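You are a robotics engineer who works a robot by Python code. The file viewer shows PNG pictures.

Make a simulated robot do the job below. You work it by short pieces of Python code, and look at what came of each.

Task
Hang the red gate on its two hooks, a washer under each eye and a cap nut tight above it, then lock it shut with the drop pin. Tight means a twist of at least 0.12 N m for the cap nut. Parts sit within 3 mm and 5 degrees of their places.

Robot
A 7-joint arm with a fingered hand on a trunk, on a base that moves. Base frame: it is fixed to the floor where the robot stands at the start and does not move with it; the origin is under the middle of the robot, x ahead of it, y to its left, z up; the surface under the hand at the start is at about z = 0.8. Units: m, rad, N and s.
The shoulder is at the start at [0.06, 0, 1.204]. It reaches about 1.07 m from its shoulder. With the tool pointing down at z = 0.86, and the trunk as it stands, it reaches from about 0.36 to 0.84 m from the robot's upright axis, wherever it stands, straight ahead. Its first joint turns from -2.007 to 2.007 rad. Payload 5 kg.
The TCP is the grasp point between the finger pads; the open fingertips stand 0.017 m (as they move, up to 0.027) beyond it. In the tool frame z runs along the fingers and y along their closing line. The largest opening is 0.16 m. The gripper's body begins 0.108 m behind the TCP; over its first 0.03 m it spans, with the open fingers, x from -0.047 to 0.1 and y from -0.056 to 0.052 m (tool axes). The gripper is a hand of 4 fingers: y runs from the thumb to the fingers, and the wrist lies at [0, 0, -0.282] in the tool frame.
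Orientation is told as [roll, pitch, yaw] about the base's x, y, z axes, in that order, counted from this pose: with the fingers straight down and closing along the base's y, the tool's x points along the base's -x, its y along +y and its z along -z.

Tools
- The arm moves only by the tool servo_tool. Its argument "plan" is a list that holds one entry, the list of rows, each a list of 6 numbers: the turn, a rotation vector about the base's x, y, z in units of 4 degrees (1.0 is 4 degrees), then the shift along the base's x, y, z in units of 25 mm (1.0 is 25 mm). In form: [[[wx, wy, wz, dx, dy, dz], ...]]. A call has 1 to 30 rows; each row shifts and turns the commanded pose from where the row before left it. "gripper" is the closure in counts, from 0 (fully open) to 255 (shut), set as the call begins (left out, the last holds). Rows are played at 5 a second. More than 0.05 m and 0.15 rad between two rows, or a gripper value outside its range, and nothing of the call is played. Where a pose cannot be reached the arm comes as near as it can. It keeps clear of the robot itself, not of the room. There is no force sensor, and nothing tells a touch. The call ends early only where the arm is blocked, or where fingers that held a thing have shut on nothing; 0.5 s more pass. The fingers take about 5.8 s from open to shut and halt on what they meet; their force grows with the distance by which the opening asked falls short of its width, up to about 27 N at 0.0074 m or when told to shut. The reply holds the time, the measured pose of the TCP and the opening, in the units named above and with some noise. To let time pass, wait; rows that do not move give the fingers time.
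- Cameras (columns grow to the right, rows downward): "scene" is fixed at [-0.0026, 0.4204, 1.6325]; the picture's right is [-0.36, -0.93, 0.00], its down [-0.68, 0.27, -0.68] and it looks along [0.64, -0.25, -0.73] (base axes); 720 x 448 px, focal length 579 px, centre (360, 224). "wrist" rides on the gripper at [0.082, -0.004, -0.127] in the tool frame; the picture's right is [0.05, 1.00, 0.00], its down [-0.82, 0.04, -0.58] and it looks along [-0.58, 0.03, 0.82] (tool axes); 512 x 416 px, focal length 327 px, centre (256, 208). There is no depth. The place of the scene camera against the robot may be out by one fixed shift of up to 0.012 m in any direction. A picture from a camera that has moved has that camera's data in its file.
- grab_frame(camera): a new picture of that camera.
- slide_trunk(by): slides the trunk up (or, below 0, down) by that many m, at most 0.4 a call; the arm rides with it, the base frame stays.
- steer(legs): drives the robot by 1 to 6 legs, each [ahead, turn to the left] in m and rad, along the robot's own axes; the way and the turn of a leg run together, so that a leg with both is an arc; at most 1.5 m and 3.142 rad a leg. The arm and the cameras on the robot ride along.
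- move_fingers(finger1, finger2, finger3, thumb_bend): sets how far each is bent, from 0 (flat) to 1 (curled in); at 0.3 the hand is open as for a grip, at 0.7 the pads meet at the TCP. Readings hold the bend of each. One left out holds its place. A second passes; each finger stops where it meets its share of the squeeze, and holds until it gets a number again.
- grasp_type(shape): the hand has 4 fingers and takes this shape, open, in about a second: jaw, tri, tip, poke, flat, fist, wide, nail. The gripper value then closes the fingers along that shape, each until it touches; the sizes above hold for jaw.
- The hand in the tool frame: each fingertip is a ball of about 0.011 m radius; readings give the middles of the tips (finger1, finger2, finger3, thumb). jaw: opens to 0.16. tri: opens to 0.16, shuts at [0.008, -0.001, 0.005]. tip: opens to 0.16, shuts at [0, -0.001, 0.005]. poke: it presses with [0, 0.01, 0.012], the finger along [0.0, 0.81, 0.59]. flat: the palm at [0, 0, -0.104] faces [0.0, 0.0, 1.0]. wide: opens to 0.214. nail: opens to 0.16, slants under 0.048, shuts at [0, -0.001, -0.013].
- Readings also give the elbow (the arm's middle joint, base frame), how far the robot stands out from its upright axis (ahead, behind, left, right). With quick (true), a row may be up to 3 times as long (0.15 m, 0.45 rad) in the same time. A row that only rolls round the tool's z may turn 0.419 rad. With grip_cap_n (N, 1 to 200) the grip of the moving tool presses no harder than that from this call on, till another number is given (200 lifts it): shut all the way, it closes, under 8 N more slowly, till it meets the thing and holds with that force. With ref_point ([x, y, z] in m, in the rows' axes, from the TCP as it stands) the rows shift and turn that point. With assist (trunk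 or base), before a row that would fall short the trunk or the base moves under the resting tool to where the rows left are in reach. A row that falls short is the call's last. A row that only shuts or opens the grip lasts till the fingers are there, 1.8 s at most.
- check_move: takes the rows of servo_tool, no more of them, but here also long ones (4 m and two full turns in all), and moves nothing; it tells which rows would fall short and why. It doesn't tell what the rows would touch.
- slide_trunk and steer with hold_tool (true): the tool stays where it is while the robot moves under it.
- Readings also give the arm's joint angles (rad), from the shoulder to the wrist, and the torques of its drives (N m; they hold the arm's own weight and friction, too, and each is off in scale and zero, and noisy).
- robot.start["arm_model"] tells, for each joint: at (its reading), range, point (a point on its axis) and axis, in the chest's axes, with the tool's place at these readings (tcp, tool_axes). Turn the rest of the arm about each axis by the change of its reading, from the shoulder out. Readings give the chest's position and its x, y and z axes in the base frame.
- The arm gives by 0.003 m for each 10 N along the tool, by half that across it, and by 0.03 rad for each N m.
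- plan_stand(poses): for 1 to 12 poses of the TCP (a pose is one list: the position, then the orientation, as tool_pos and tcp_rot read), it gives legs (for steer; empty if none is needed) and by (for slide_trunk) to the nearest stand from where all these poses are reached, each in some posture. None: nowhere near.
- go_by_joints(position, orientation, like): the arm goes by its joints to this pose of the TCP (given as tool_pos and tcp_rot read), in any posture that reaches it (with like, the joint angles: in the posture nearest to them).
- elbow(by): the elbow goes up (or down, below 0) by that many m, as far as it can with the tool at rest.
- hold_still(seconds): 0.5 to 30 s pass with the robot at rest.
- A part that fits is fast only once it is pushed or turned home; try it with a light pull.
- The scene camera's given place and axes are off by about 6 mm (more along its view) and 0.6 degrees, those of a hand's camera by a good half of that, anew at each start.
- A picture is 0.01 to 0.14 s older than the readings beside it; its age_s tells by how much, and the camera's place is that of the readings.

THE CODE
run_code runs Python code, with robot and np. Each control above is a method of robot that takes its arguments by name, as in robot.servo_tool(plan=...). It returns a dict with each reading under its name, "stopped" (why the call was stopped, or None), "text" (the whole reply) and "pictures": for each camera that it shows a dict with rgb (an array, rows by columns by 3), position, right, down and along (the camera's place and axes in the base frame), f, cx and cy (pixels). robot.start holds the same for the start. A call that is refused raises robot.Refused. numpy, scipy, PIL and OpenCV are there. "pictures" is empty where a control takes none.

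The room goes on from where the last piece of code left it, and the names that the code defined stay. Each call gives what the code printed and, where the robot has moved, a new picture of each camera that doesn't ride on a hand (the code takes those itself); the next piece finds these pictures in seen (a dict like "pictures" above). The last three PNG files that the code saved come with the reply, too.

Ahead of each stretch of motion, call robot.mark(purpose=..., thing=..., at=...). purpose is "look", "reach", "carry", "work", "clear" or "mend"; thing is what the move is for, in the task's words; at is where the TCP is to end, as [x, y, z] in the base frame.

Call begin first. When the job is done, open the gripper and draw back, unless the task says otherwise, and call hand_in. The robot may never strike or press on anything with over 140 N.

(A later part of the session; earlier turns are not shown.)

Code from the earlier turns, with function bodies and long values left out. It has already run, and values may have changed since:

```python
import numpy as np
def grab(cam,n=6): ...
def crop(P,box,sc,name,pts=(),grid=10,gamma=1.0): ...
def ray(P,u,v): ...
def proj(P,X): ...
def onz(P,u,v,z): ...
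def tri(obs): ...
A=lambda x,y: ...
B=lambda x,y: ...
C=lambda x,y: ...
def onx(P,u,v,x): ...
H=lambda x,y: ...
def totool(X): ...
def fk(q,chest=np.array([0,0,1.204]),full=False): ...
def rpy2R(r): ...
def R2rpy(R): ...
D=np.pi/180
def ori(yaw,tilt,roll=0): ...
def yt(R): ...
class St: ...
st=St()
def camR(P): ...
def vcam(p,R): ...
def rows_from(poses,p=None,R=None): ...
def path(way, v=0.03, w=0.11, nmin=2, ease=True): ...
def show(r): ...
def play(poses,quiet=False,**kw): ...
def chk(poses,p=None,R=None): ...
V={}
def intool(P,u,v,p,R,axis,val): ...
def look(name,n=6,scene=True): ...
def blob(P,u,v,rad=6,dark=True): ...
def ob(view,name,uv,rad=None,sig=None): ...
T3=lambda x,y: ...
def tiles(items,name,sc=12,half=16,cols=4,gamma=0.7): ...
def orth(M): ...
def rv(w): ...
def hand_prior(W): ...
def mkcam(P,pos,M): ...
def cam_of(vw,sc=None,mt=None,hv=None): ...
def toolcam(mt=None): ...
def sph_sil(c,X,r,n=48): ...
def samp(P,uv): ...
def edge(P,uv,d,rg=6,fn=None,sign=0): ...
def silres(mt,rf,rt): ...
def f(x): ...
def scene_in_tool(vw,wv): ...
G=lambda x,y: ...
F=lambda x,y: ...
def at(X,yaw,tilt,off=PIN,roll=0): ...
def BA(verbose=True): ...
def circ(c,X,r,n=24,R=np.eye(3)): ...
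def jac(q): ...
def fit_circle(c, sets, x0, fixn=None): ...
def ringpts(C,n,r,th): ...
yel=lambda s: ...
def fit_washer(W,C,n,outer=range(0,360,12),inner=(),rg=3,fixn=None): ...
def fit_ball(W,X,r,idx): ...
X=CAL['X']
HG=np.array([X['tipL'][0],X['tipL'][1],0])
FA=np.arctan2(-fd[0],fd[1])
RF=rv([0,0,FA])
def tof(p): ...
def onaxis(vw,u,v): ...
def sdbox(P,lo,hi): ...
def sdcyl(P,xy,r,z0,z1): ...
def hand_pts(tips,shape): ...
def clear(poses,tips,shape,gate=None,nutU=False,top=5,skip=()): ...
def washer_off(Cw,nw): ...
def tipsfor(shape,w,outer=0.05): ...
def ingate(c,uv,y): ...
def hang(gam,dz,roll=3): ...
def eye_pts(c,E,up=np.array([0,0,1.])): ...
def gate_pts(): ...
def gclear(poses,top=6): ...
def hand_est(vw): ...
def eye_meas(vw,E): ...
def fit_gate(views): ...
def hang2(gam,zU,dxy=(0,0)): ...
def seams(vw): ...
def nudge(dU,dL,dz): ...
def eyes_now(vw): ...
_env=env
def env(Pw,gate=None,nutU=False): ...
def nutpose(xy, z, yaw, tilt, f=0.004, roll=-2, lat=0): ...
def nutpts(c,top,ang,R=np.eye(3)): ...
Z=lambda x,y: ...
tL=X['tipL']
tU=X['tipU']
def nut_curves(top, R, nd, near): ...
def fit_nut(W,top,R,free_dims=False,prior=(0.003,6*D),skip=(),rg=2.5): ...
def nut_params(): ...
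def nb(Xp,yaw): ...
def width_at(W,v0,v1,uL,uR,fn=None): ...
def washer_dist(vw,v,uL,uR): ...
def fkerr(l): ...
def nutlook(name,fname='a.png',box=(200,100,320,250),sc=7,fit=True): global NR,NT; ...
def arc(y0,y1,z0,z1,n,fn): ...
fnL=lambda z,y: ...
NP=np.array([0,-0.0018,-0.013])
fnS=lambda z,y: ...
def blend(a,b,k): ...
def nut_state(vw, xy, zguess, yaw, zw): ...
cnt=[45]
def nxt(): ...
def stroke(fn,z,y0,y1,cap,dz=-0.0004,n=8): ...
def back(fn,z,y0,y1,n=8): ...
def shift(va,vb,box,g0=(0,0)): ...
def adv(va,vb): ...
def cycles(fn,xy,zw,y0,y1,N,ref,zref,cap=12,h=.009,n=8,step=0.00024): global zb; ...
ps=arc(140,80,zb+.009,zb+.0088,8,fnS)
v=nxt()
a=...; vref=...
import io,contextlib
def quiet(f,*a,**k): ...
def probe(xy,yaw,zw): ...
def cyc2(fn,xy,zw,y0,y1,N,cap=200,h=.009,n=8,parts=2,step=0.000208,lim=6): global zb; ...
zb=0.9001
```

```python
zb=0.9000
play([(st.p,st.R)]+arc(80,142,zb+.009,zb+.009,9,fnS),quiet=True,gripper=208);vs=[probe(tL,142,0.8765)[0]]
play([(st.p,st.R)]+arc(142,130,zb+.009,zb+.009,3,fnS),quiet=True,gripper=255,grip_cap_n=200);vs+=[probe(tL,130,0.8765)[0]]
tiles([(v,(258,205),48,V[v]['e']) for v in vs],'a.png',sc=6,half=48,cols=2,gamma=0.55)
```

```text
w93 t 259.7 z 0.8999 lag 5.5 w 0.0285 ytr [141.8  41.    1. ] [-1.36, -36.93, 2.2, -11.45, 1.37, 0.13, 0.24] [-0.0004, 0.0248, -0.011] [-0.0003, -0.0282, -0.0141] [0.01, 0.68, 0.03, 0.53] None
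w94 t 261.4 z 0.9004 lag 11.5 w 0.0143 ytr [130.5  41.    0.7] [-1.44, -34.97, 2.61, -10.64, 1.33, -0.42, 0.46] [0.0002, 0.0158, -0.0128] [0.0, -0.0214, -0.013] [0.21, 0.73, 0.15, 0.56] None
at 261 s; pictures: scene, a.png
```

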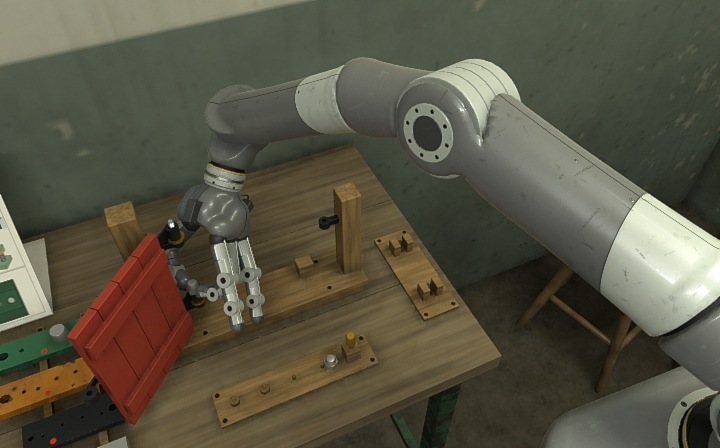

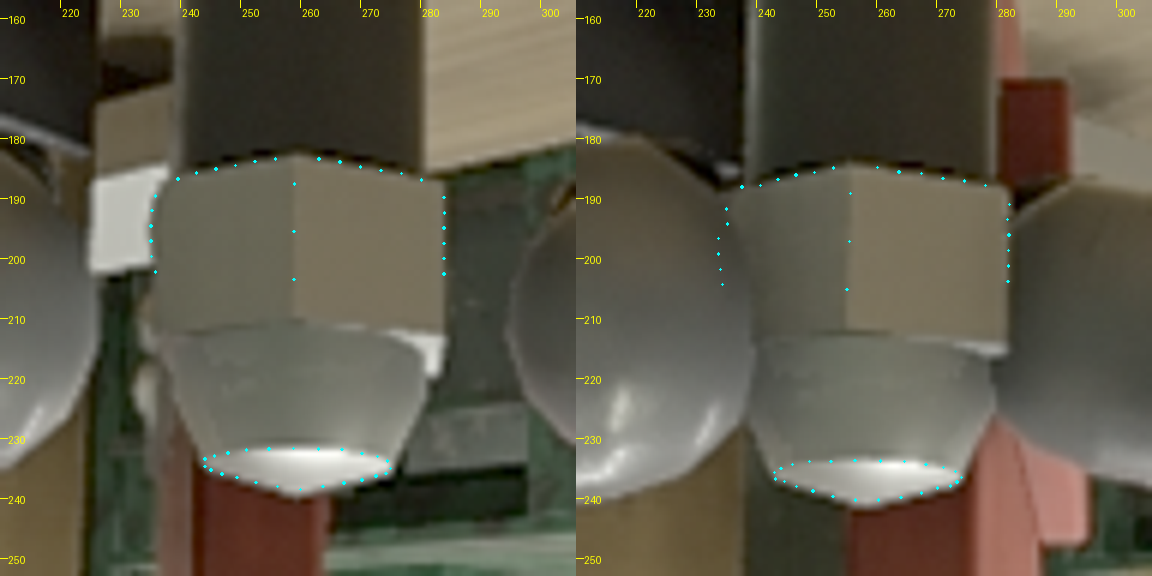

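```python
robot.mark(purpose='clear',thing='cap nut',at=[0.59,0.41,0.94])
r=play([(st.p,st.R)],gripper=190);probe(tL,130,0.8765)
crop(V['w1'],(265,10,335,65),12,'a.png',gamma=0.6,grid=5)
crop(V['w0'],(385,0,445,45),12,'b.png',gamma=0.6,grid=5)
def minclear(pose,tips,shape,gate,skip):
    P,Rr,N=hand_pts(tips,shape);E=env(pose[0]+P@pose[1].T,gate);k=min((k for k in E if k not in skip),key=lambda k:(E[k]-Rr).min());i=(E[k]-Rr).argmin();return (E[k]-Rr)[i],k,N[i]
for shape,off in(('nail',NP),('tip',np.array([0,-.001,.005]))):
  for tilt in(0,15,25,35):
    out=[]
    for y in(30,35,40,45,50,135,140,145,150,155):
        po=at([tU[0]-.002*np.cos(y*D),tU[1]-.002*np.sin(y*D),1.0595],y,tilt,off=off,roll=1)
        m=min(minclear(po,tipsfor(shape,w,o),shape,0,('pinU','eyeU')) for w,o in((.028,.02),(.015,.27)))
        out.append('%d:%.1f%s'%(y,m[0]*1e3,m[1][0]+m[2][1]))
    print(shape,tilt,' '.join(out))
```

```text
t 263.1 stopped None pos [0.5934, 0.4685, 0.9003] err mm [-0.7  1.   1.1] ytr [129.89  40.91   0.92] w 0.0405
w95 t 263.1 z 0.9001 lag 9.6 w 0.0405 ytr [129.9  40.9   0.9] [-1.33, -34.14, 2.96, -10.34, 1.21, -0.06, 0.3] [0.0001, 0.0308, -0.0115] [-0.0001, -0.0332, -0.0136] [0.02, 0.64, 0.05, 0.5] None
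nail 0 30:-9.0p2 35:-7.1p3 40:-7.4p3 45:-2.8p3 50:-0.2p3 135:0.0s2 140:-0.2s2 145:-2.8p4 150:-6.3p4 155:-9.9p4
nail 15 30:-7.9g4 35:-4.8g4 40:-2.3g4 45:1.0g4 50:2.0g4 135:0.1s2 140:-0.2s2 145:-2.1p4 150:-5.5g1 155:-11.4g1
nail 25 30:-9.4g4 35:-6.3g4 40:-3.2g4 45:-1.9g4 50:-1.0g4 135:-0.8g1 140:-0.9g1 145:-5.1g1 150:-10.1g1 155:-15.0g1
nail 35 30:-11.7g4 35:-7.7g4 40:-5.6g4 45:-5.2g4 50:-2.4g4 135:-3.0g1 140:-7.4g1 145:-11.1g1 150:-15.2g1 155:-19.6g1
tip 0 30:-9.8p2 35:-6.2p2 40:-2.6p2 45:0.9p2 50:3.8p2 135:-0.1s2 140:-0.3s2 145:-2.8p4 150:-6.3p4 155:-9.9p4
tip 15 30:-9.1g4 35:-6.8g4 40:-4.0g4 45:-1.5g4 50:0.8g4 135:-0.1s2 140:-0.3s2 145:-1.9g2 150:-5.0g2 155:-8.0g2
tip 25 30:-11.1g4 35:-9.8g4 40:-7.2g4 45:-5.3g4 50:-3.1g4 135:-0.0s2 140:-2.2g2 145:-4.7g2 150:-7.8g2 155:-13.2g1
tip 35 30:-12.4g4 35:-11.9g4 40:-10.6g4 45:-9.2g4 50:-7.2g4 135:-0.7g2 140:-3.8g2 145:-7.9g1 150:-13.3g1 155:-16.9g1
at 263 s; pictures: scene, a.png, b.png
```

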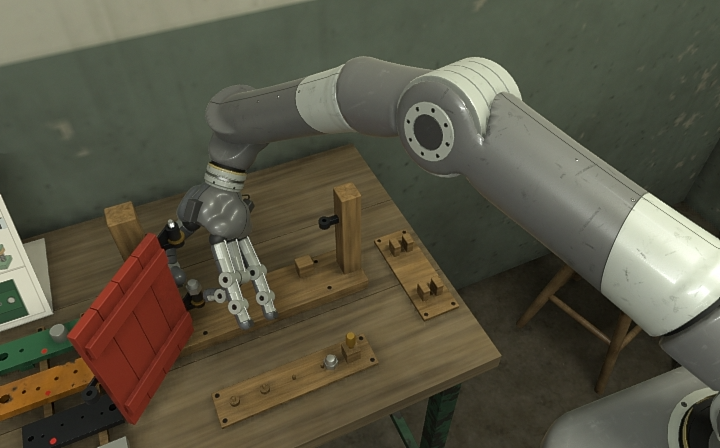

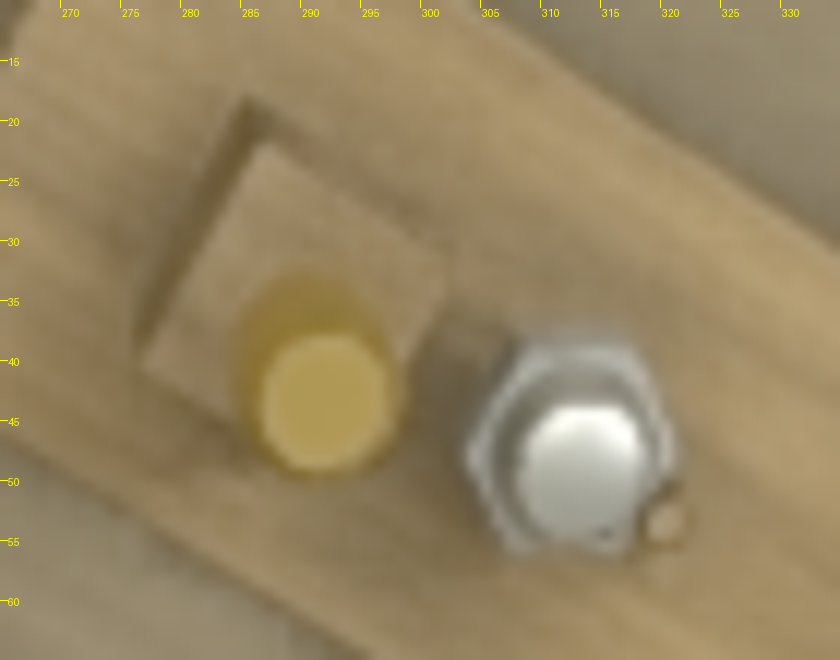

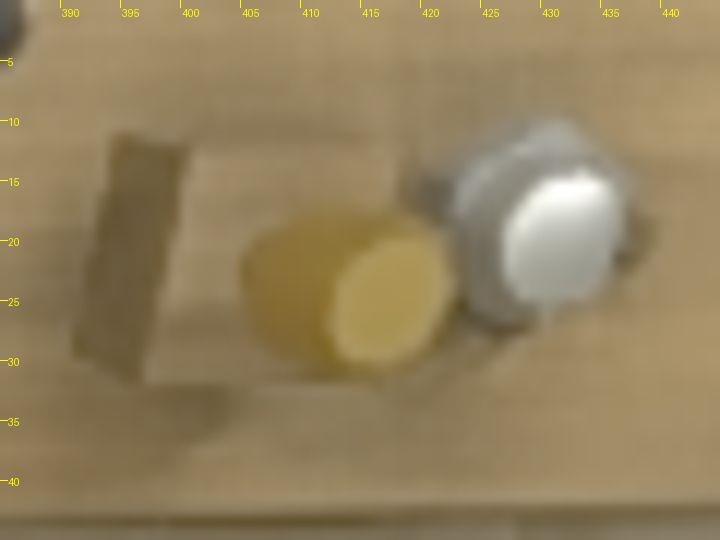

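```python
w0c,w1c,s0=cam_of('w0'),cam_of('w1'),cam_of('s0')
Za=lambda x,y:(265+x/12,10+y/12);Zb=lambda x,y:(385+x/12,y/12);Zs=lambda x,y:(215+x/9,325+y/9)
print('blk nr',tri([(w1c,*Za(262,140)),(w0c,*Zb(190,146)),(s0,*Zs(1316,229))]))
print('blk nl',tri([(w1c,*Za(450,268)),(w0c,*Zb(402,143)),(s0,*Zs(1188,278))]))
print('blk fr',tri([(w1c,*Za(140,365)),(w0c,*Zb(143,385))]))
def gpt(gam,r,side,z):
    a=(270+FA/D-gam)*D;return HG+r*np.array([np.cos(a),np.sin(a),0])+side*np.array([np.sin(a),-np.cos(a),0])+[0,0,z]
seq=[at([0.60,0.41,0.95],110,38,off=NP),at([0.53,0.42,1.11],65,15,off=NP),at(gpt(134,.165,0,1.11),10,0,off=NP),at(gpt(134,.165,0,1.06),10,0,off=NP),at(gpt(67,.165,0,1.06),50,0,off=NP),at(gpt(0,.165,0,1.06),85,0,off=NP),at(gpt(0,.165,0,1.11),85,0,off=NP),at([0.46,0.3,1.0],100,8,off=NP),at([0.45,0.29,0.822],115,10,off=NP),at([0.5,0.38,1.08],110,10,off=NP)]
print(chk(seq+[at([0.6,0.464,1.07],y,10,off=NP) for y in(110,120,130,136,143)]))
seq2=seq[:7]+[at([0.46,0.3,1.0],70,8,off=NP),at([0.45,0.29,0.822],70,5,off=NP),at([0.48,0.35,1.1],10,5,off=NP)]
print(chk(seq2+[at([0.6,0.464,1.07],y,0,off=NP) for y in(-40,-90,-138)]))
```

```text
blk nr (array([0.442 , 0.2429, 0.8333]), [array([-0. , -0.2]), array([-0., -0.]), array([-0.2, -0.1])])
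blk nl (array([0.4408, 0.2667, 0.8329]), [array([0.5, 0.1]), array([-0.3,  0.2]), array([ 0.2, -0. ])])
blk fr (array([0.4658, 0.2447, 0.8333]), [array([-0. ,  0.1]), array([-0. , -0.1])])
every row is in reach
fingertips at the last pose, as now bent (base frame): [[0.548, 0.346, 1.067], [0.58, 0.438, 1.07], [0.502, 0.386, 1.073], [0.619, 0.489, 1.072]]
would fall short: row 11, 12, 13 (row 11: joint 7 at its end (1 is at the shoulder); short by 0.016 m and 0.087 rad; another posture of the arm reaches the last pose; with assist the robot looks for a place from which the rows are in reach)
fingertips at the last pose, as now bent (base frame): [[0.706, 0.391, 1.073], [0.622, 0.44, 1.07], [0.659, 0.354, 1.067], [0.579, 0.488, 1.072]]
at 263 s; pictures: scene
```

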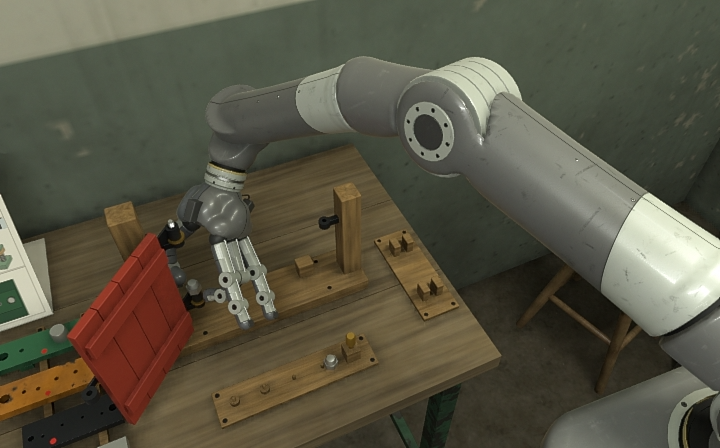

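```python
Sg=grab('scene',6);V['g2s']=Sg
GTOP=1.0735
def gate_outline(gam): return [proj(s0,gpt(gam,r,sd,z)) for r in(.0366,.078,.1196,.161,.2027) for sd,z in((.006,GTOP),(-.006,GTOP),(-.006,0.8385))]+[proj(s0,gpt(gam,.2235,0,0.9755))]
crop(Sg,(55,215,215,435),5,'a.png',gamma=0.7,pts=gate_outline(134))
NQ=np.array([0,0,-0.012])
above=at(gpt(134,.160,0.002,1.108),8,10,off=NQ)
robot.mark(purpose='reach',thing='red gate',at=[float(x) for x in above[0]-[0,0,0.044]])
ps=path([at([0.617,0.44,0.925],126,40,off=NP),at([0.605,0.415,1.03],102,28,off=NP),at([0.545,0.44,1.125],62,16,off=NP),above],v=0.026,w=0.12)
print(len(ps),clear(ps,tipsfor('nail',0.039,0.02),'nail',gate=134,top=7));print(chk(ps))
```

```text
21 eyeL:13.5(f4.2@0) pinL:16.3(f4.2@0) strap:16.8(f4.2@0) post:20.6(f4.2@0) gate:24.1(f4.2@20) eyeU:24.1(box@0) hookL:28.8(f4.2@0)
every row is in reach
fingertips at the last pose, as now bent (base frame): [[0.432, 0.688, 1.106], [0.475, 0.6, 1.109], [0.492, 0.692, 1.112], [0.483, 0.537, 1.111]]
at 263 s; pictures: scene, a.png
```

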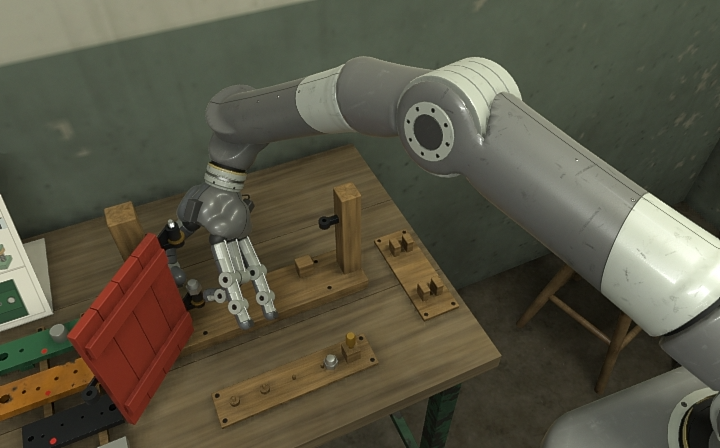

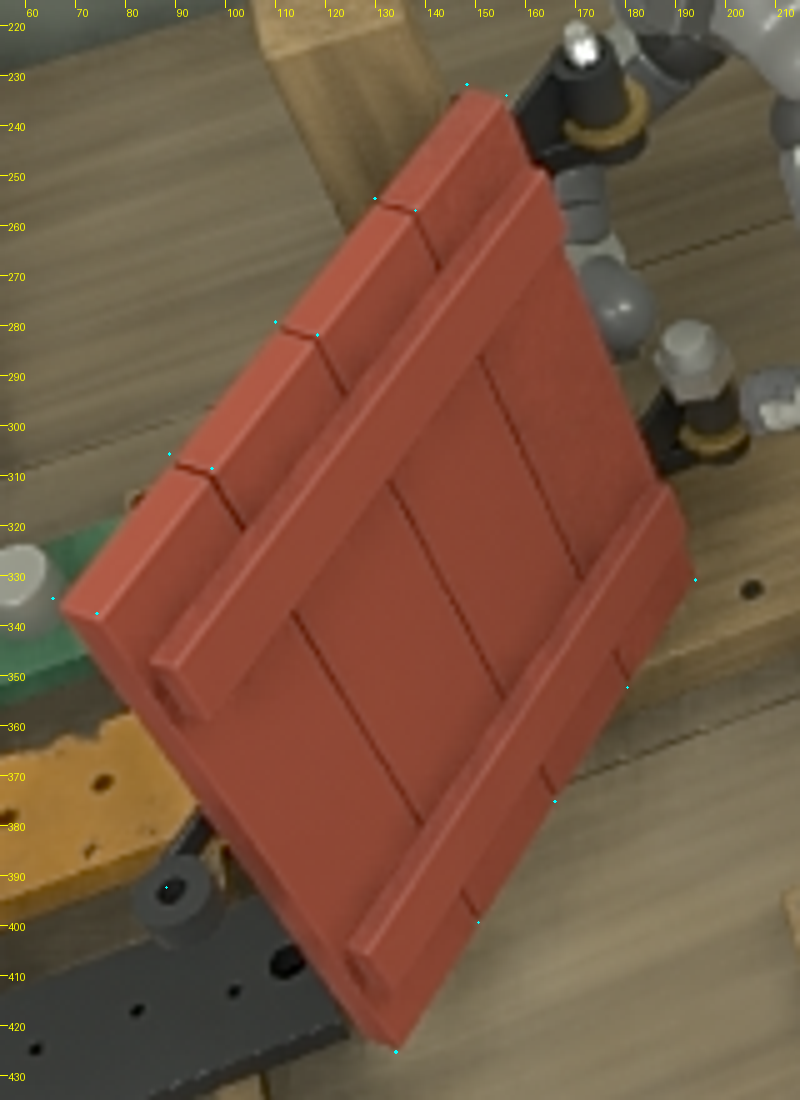

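```python
r=play(ps,gripper=181);print(r['text'])
W=look(nxt(),scene=False);c=cam_of('w%d'%cnt[0])
crop(W,(0,0,512,416),2,'a.png',gamma=0.7,grid=50,pts=[proj(c,gpt(134,rr,sd,GTOP-0.001)) for rr in(.0366,.078,.1196,.161,.2027) for sd in(-.006,.006)])
```

```text
t 267.8 stopped None pos [0.481, 0.5693, 1.0982] err mm [-0.   0.3  2. ] ytr [ 7.68 10.14 -0.23] w 0.0478
t: 267.8
tool_pos: [0.481, 0.5693, 1.0982]
tcp_rot: [-0.004, -0.177, 0.134]
grip_width: 0.0478
shape: nail
bend: [0.02, 0.62, 0.01, 0.46]
fingertips: [[0.0292, 0.1242, -0.0149], [0.0001, 0.0343, -0.0119], [-0.0305, 0.1255, -0.0134], [0.0001, -0.0359, -0.0144]]
joint angles: [-1.321, 0.817, -0.614, 1.154, -2.417, -1.367, 2.604]
joint torques: [-1.18, -29.34, -5.91, -11.1, -0.07, 0.33, 0.18]
elbow: [0.1571, 0.292, 1.4427]
joints allow a turn about the tool's z of: [0.524, -5.76]
trunk travel left (down, up): [-0.813, 0.177]
robot x, y, heading: [0.0012, -0.0016, 0.005]
stands out: [0.511, 0.302, 0.714, 0.345]
chest position: [-0.0009, 0.0005, 1.2029]
chest axes: [[1.0, 0.0, 0.0001], [0.0, 1.0, -0.0002], [-0.0001, 0.0002, 1.0]]
w96 cam in tool [ 0.0816 -0.0042 -0.1252] drot deg [-0.0207 -0.061  -0.137 ]
at 268 s; pictures: scene, a.png
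```

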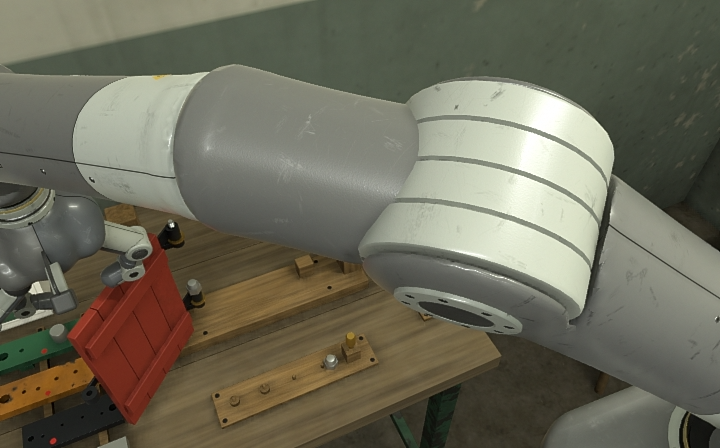

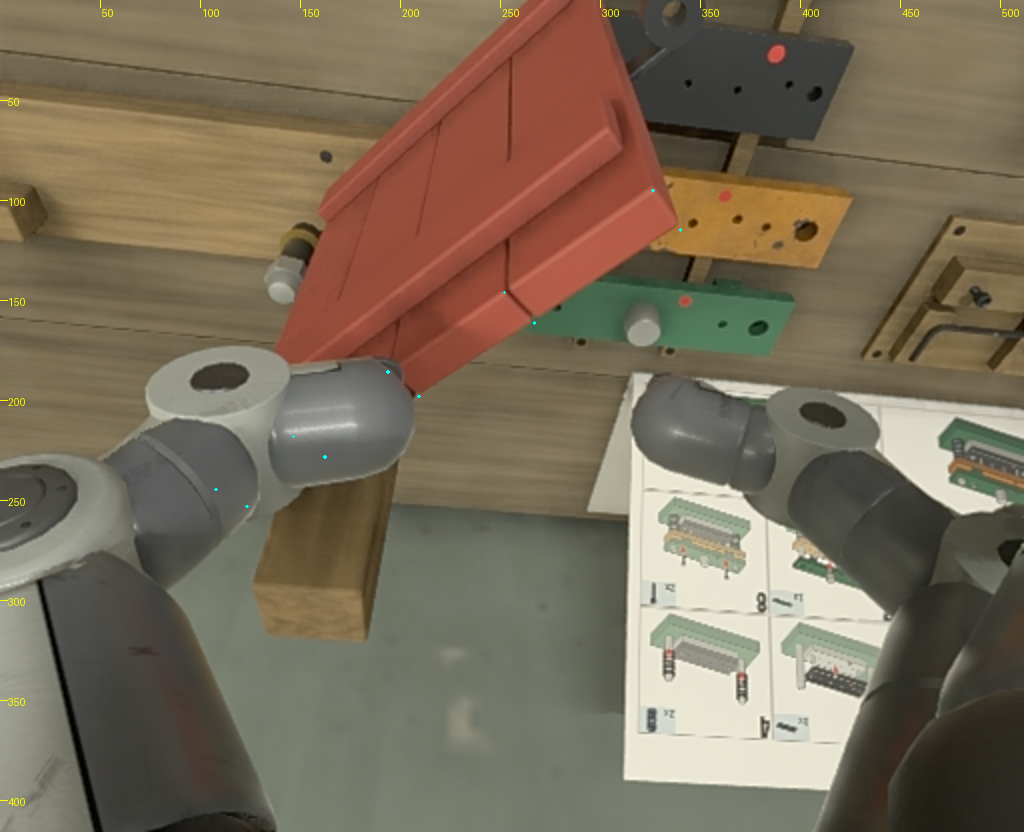

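```python
FB=np.array([0,0.0343,-0.012])
def push(gam,side=0.016):
    k=gam/134.;return at(gpt(gam,0.176+0.010*k,side,1.0615),88-80*k,3+7*k,off=FB)
down=path([push(134,0.0245)],v=0.016)
n=24;sp=np.ones(n);sp[:3]=[.3,.6,.85];sp[-7:]=[.85,.7,.55,.4,.3,.2,.1];gs=134-(134-1.0)*np.cumsum(sp)/sp.sum()
sw=[push(134,0.019)]+[push(g) for g in gs]
print(clear(down,r['fingertips'],'nail',gate=134,top=3));print([clear([push(g)],r['fingertips'],'nail',gate=g,top=2) for g in(120,60,1)]);print(chk(down+sw))
r=play(down)
robot.mark(purpose='work',thing='red gate',at=[float(x) for x in push(0)[0]])
r=play(sw);print(r['joint angles'])
vw=nxt();W=look(vw);c=cam_of(vw)
KX=gpt(0,.2235,0,0.9602);print(KX,X['keep'])
crop(W,(130,0,390,260),4,'a.png',gamma=0.55,pts=list(circ(c,X['keep'],0.009))+[proj(c,X[k]) for k in X])
crop(V[vw+'s'],(280,170,370,290),8,'b.png',gamma=0.6)
```

```text
gate:-0.1(f4.2@4) strap:67.7(f4.kn@4) post:77.6(f4.kn@1)
['gate:-4.3(f2.2@0) strap:80.4(f4.kn@0)', 'gate:-4.2(f2.2@0) strap:110.4(f4.2@0)', 'gate:-4.2(f2.2@0) postR:76.7(f4.2@0)']
every row is in reach
fingertips at the last pose, as now bent (base frame): [[0.501, 0.262, 1.064], [0.592, 0.288, 1.062], [0.503, 0.322, 1.067], [0.662, 0.285, 1.064]]
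t 269.2 stopped None pos [0.4782, 0.5709, 1.0499] err mm [-2.3  1.9  0.2] ytr [ 7.79 10.08 -0.11] w 0.0478
t 274.7 stopped None pos [0.6267, 0.288, 1.0498] err mm [0.1 1.7 0.3] ytr [87.09  3.09  0.11] w 0.0483
[-0.735, 0.689, -0.433, 1.428, -2.424, -1.271, 0.623]
w97 cam in tool [ 0.0831 -0.0046 -0.1297] drot deg [-0.029   0.0924 -0.078 ]
[0.6145 0.2408 0.9602] [0.6149 0.2406 0.9602]
at 275 s; pictures: scene, a.png, b.png
```

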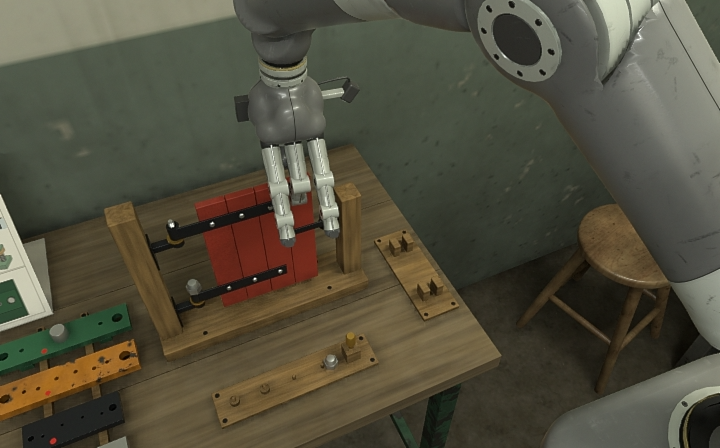

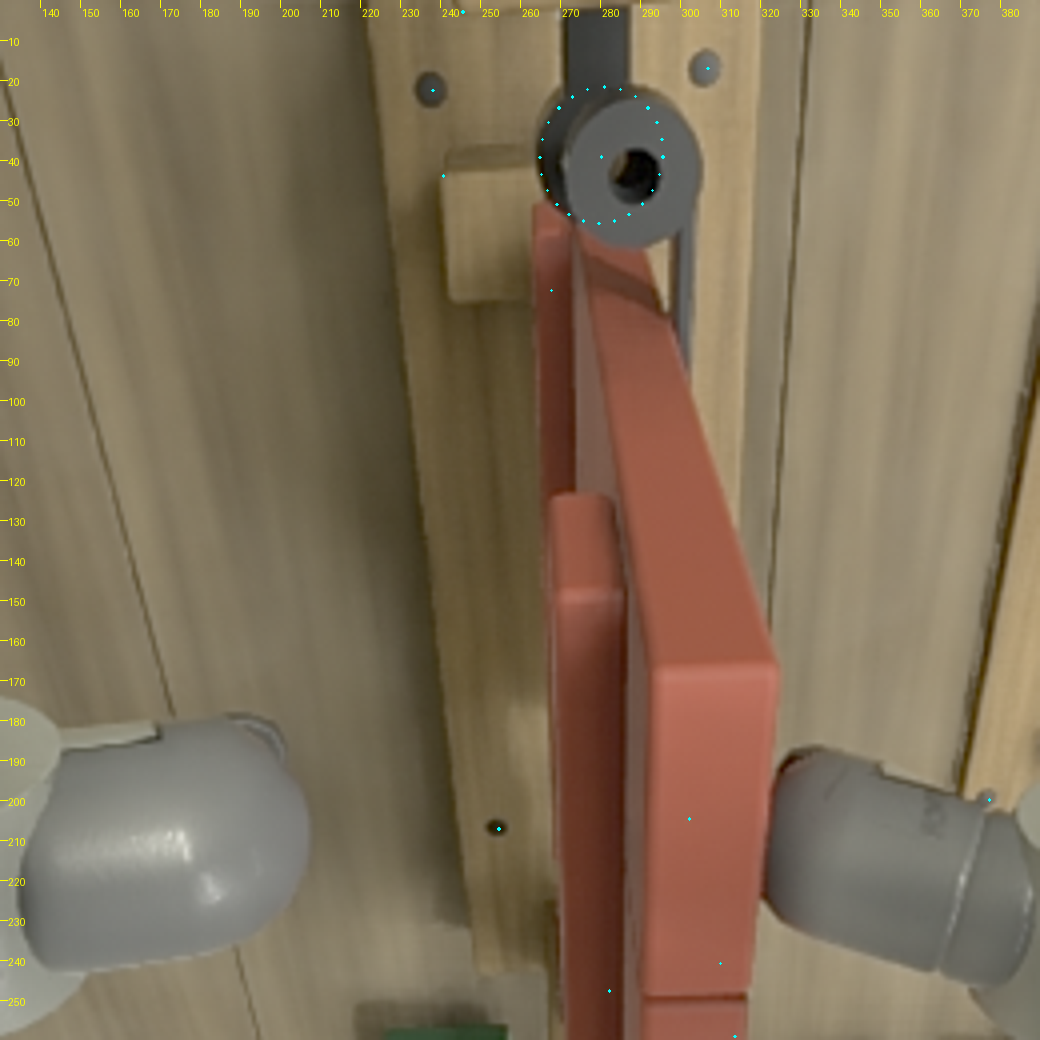

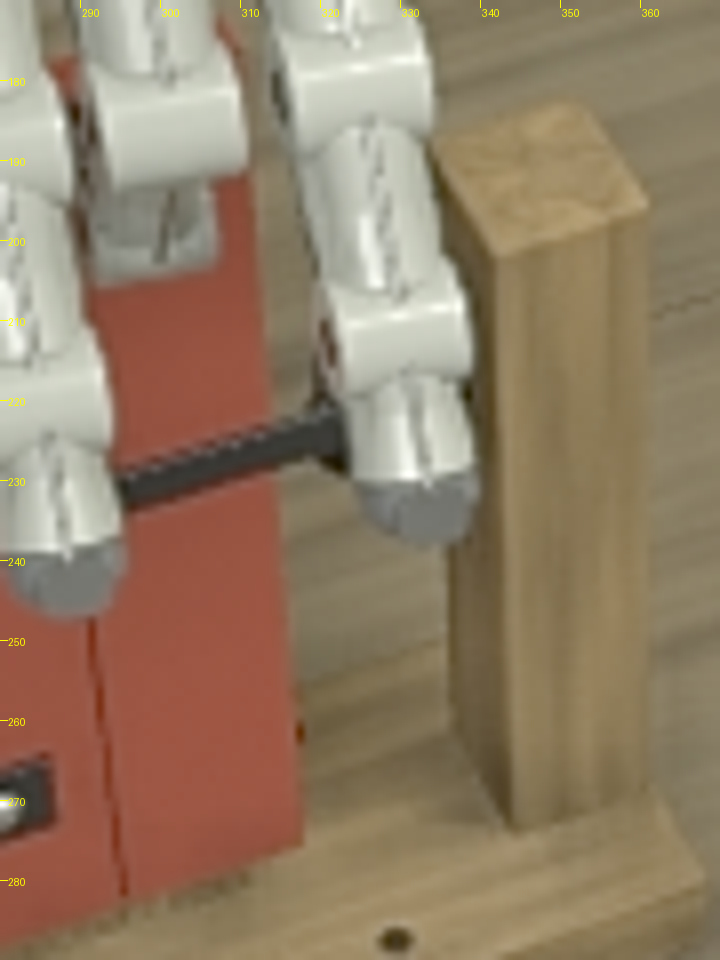

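```python
Z=lambda x,y:(130+x/4,y/4)
ob(vw,'bs_fr',Z(430,89),7);ob(vw,'bs_nr',Z(705,68),sig=0.25);ob(vw,'bs_fl',Z(496,827),5)
def latch_off(vw,uv):
    c=cam_of(vw);L=onz(c,*uv,0.974);return L
print((onz(c,*Z(634,175),0.974)-onz(c,*Z(599,156),0.9602))*1e3)
p0=st.p.copy();dirp=np.array([np.cos(FA),np.sin(FA),0])
r=play([(p0+dirp*d,st.R) for d in(0.0012,0.0022,0.0029)])
vw2=nxt();W=look(vw2,scene=False);c=cam_of(vw2)
crop(W,(225,0,325,90),12,'a.png',gamma=0.55,grid=5,pts=list(circ(c,X['keep'],0.009))+list(circ(c,X['keep']+[0,0,0.014],0.0033,12))+[proj(c,X[k]) for k in('bs_fr','bs_nr')])
```

```text
[-4.0383 -0.2768 13.8   ]
t 275.4 stopped None pos [0.6301, 0.287, 1.0509] err mm [0.6 0.5 1.4] ytr [87.2   3.04  0.11] w 0.0483
w98 cam in tool [ 0.0831 -0.0036 -0.1286] drot deg [-0.0636 -0.0482  0.0711]
at 275 s; pictures: scene, a.png
```

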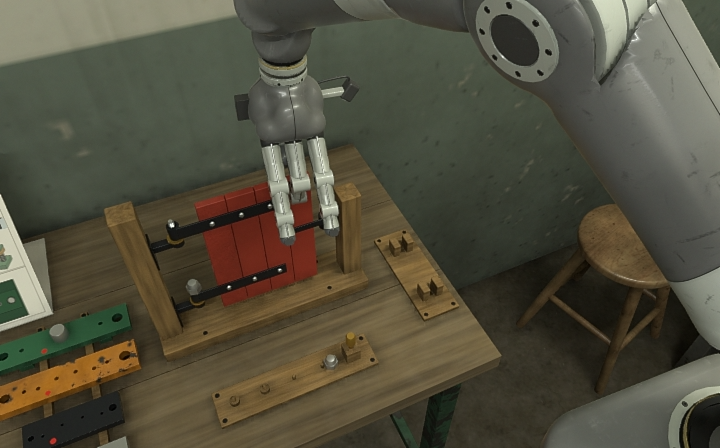

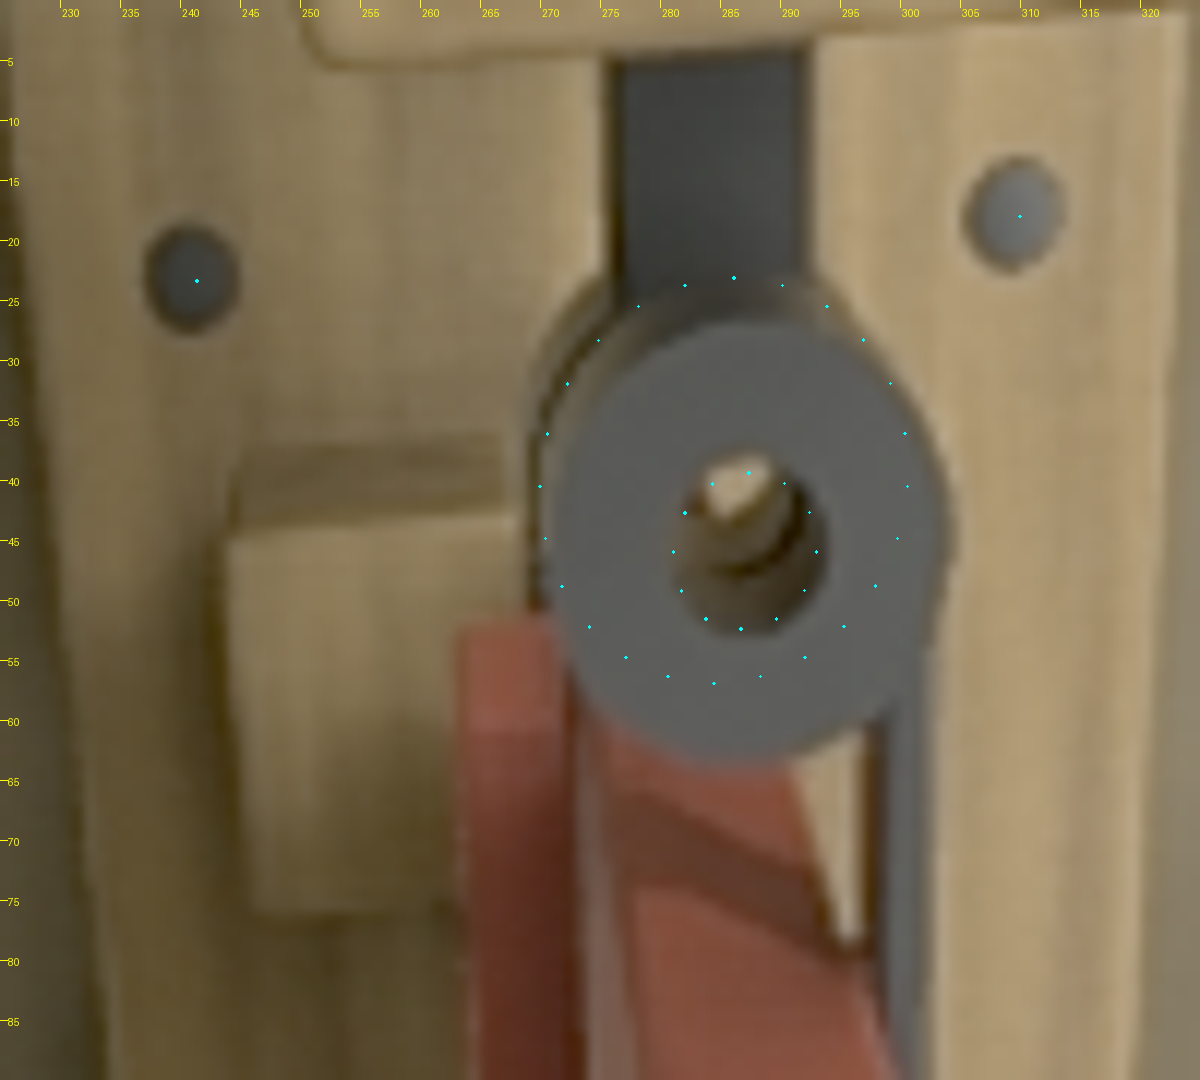

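```python
Z=lambda x,y:(225+x/12,y/12)
ob(vw2,'bs_fr',Z(192,278),sig=0.2);ob(vw2,'bs_nr',Z(1015,214),sig=0.2)
p0=st.p.copy();R_=st.R.copy()
r=play([(p0+dirp*0.0005,R_),(p0+dirp*0.0005,R_),(p0-dirp*0.003,R_),(p0-dirp*0.006+[0,0,0.008],R_),(p0-dirp*0.008+[0,0,0.022],R_)])
vw3=nxt();W=look(vw3,scene=False);c=cam_of(vw3)
crop(W,(215,0,315,90),12,'a.png',gamma=0.55,grid=5,pts=list(circ(c,X['keep'],0.009))+list(circ(c,X['keep']+[0,0,0.014],0.0033,12))+[proj(c,X[k]) for k in('bs_fr','bs_nr')])
def env(Pw,gate=None,nutU=False):
    E=_env(Pw,gate,nutU);P=(Pw-[0.4533,0.2557,0])@RF
    E['droppin']=sdcyl(P,[0,0],.0075,.838,.867);E['block']=sdbox(P,[-.012,-.012,.8],[.012,.012,.8333])
    return E
BA(['nutR','pin']);tc=toolcam();nR=X['nutR']
for yaw in(64,74,110,116,124):
    print(yaw,[clear([nutpose(nR,0.8225,yaw,t,f=0.001,roll=-1)],tipsfor('nail',0.03,0.02),'nail',gate=0,top=3,skip=('tray','table')) for t in(6,14)])
```

```text
t 276.9 stopped None pos [0.6223, 0.2869, 1.0733] err mm [0.8 0.9 1.8] ytr [87.2   3.04  0.11] w 0.0483
w99 cam in tool [ 0.0826 -0.0021 -0.1277] drot deg [ 0.0503 -0.0458  0.0596]
cost 45.2 n 189 scene [ 2.61 -8.33  8.85  0.14  0.25  0.42] mount [-1.13 -2.24  2.18 -0.01  0.12  0.09]
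w36 [ 0.04 -0.34  0.32  0.15 -0.08 -0.05] hand-cmd mm [ 1.2 -0.8  0.8]
w4 [-0.35 -0.06 -0.17 -0.03  0.03  0.  ] hand-cmd mm [-0.6 -1.4  3.3]
w41 [ 0.52 -0.21 -0.42 -0.   -0.   -0.  ] hand-cmd mm [-0.3 -0.7  0.1]
w7 [ 0.49 -0.33 -0.4  -0.15 -0.02 -0.04] hand-cmd mm [ 0.1 -0.1  0.9]
w97 [-0.43  0.05  0.32  0.02  0.03  0.03] hand-cmd mm [-0.1  0.9  1.6]
w98 [-0.25  0.18  0.02  0.01  0.02  0.01] hand-cmd mm [0.2 0.  2. ]
nutR [0.4495 0.2914 0.8265] [0.5 0.5 0.8] s0:0.2 w1:0.2 w0:0.3 w36:0.1
pin [0.453  0.2557 0.8666] [0.5 0.6 1.3] s0:0.2 w0:0.3 w1:0.1
64 ['block:-0.0(f4.2@0) droppin:13.2(f4.2@0) base:54.7(f4.kn@0)', 'block:-0.2(f4.2@0) droppin:12.8(f4.2@0) base:57.7(f4.kn@0)']
74 ['block:4.4(f4.2@0) droppin:17.3(f4.2@0) base:51.8(f4.kn@0)', 'block:4.2(f4.2@0) droppin:17.1(f4.2@0) base:54.1(f4.kn@0)']
110 ['block:10.9(f2.2@0) droppin:24.6(f2.2@0) base:46.9(f4.kn@0)', 'block:11.0(f2.2@0) droppin:24.7(f2.2@0) base:43.7(f4.kn@0)']
116 ['block:8.3(f2.2@0) droppin:22.3(f2.2@0) base:47.3(f4.kn@0)', 'block:8.4(f2.2@0) droppin:22.5(f2.2@0) base:43.9(f4.kn@0)']
124 ['block:4.7(f2.2@0) droppin:19.2(f2.2@0) base:49.0(f4.kn@0)', 'block:4.9(f2.2@0) droppin:19.3(f2.2@0) base:45.2(f4.kn@0)']
at 277 s; pictures: scene, a.png
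```

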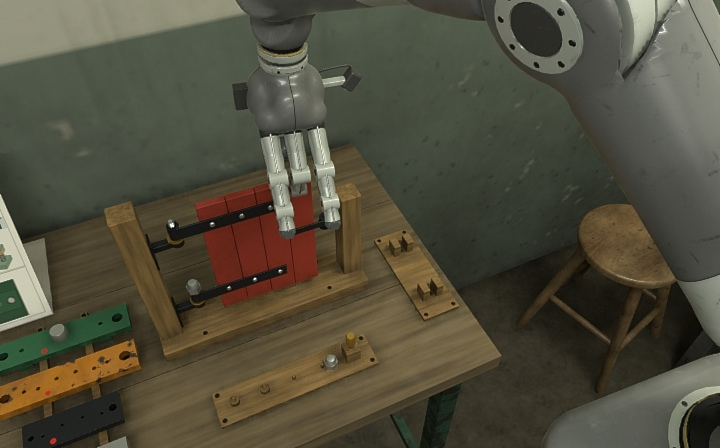

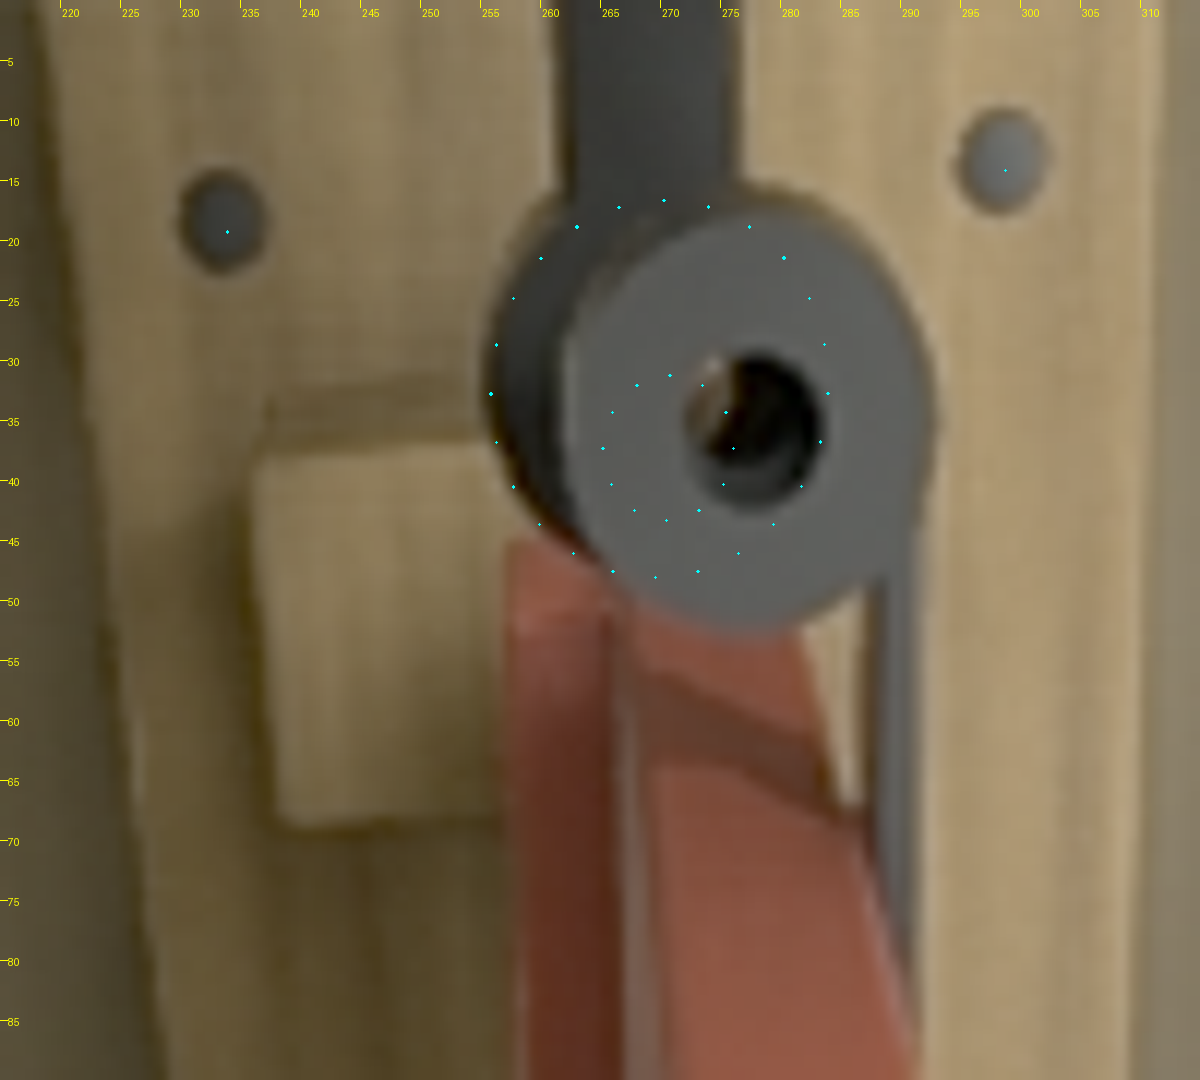

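```python
V['chk']=grab('wrist',4);print('gate moved px',shift(vw3,'chk',(262,20,292,50)))
st.p=st.p+[0,0,0.0011]
g2=nutpose(nR,0.8232,121,8,f=0.001,roll=0)
robot.mark(purpose='reach',thing='cap nut',at=[float(x) for x in g2[0]])
ps=path([(st.p+[-0.012,0,0.022],st.R),at([0.51,0.29,1.10],98,5,off=NP),at([0.455,0.293,0.98],115,8,off=NP),nutpose(nR,0.850,121,8,f=0.001,roll=0)],v=0.024,w=0.1)
print(len(ps),clear(ps,tipsfor('nail',0.047,0.02),'nail',gate=1,top=5));print(chk(ps))
r=play(ps,gripper=204);print(r['joint angles'])
vw=nxt();W=look(vw);c=cam_of(vw)
crop(W,(150,0,450,260),5,'a.png',gamma=0.6,pts=nutpts(c,nR,3.8)+list(circ(c,X['pin'],0.006)))
crop(V[vw+'s'],(280,170,370,290),6,'b.png',gamma=0.6)
```

```text
gate moved px [0.002  0.0042]
18 gate:15.0(f2.2@0) block:16.1(f2.2@17) droppin:19.4(f2.2@17) tray:31.0(f4.2@17) table:33.6(f1.2@17)
every row is in reach
fingertips at the last pose, as now bent (base frame): [[0.357, 0.201, 0.847], [0.419, 0.273, 0.849], [0.326, 0.252, 0.856], [0.479, 0.309, 0.851]]
t 281.0 stopped None pos [0.448, 0.2917, 0.8379] err mm [0.5 0.5 0.8] ytr [120.55   7.85   0.11] w 0.0317
[-0.693, 0.752, -0.148, 1.988, -2.445, -0.538, -0.323]
w100 cam in tool [ 0.0828 -0.0041 -0.1272] drot deg [-0.1044 -0.1335 -0.0492]
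at 281 s; pictures: scene, a.png, b.png
```

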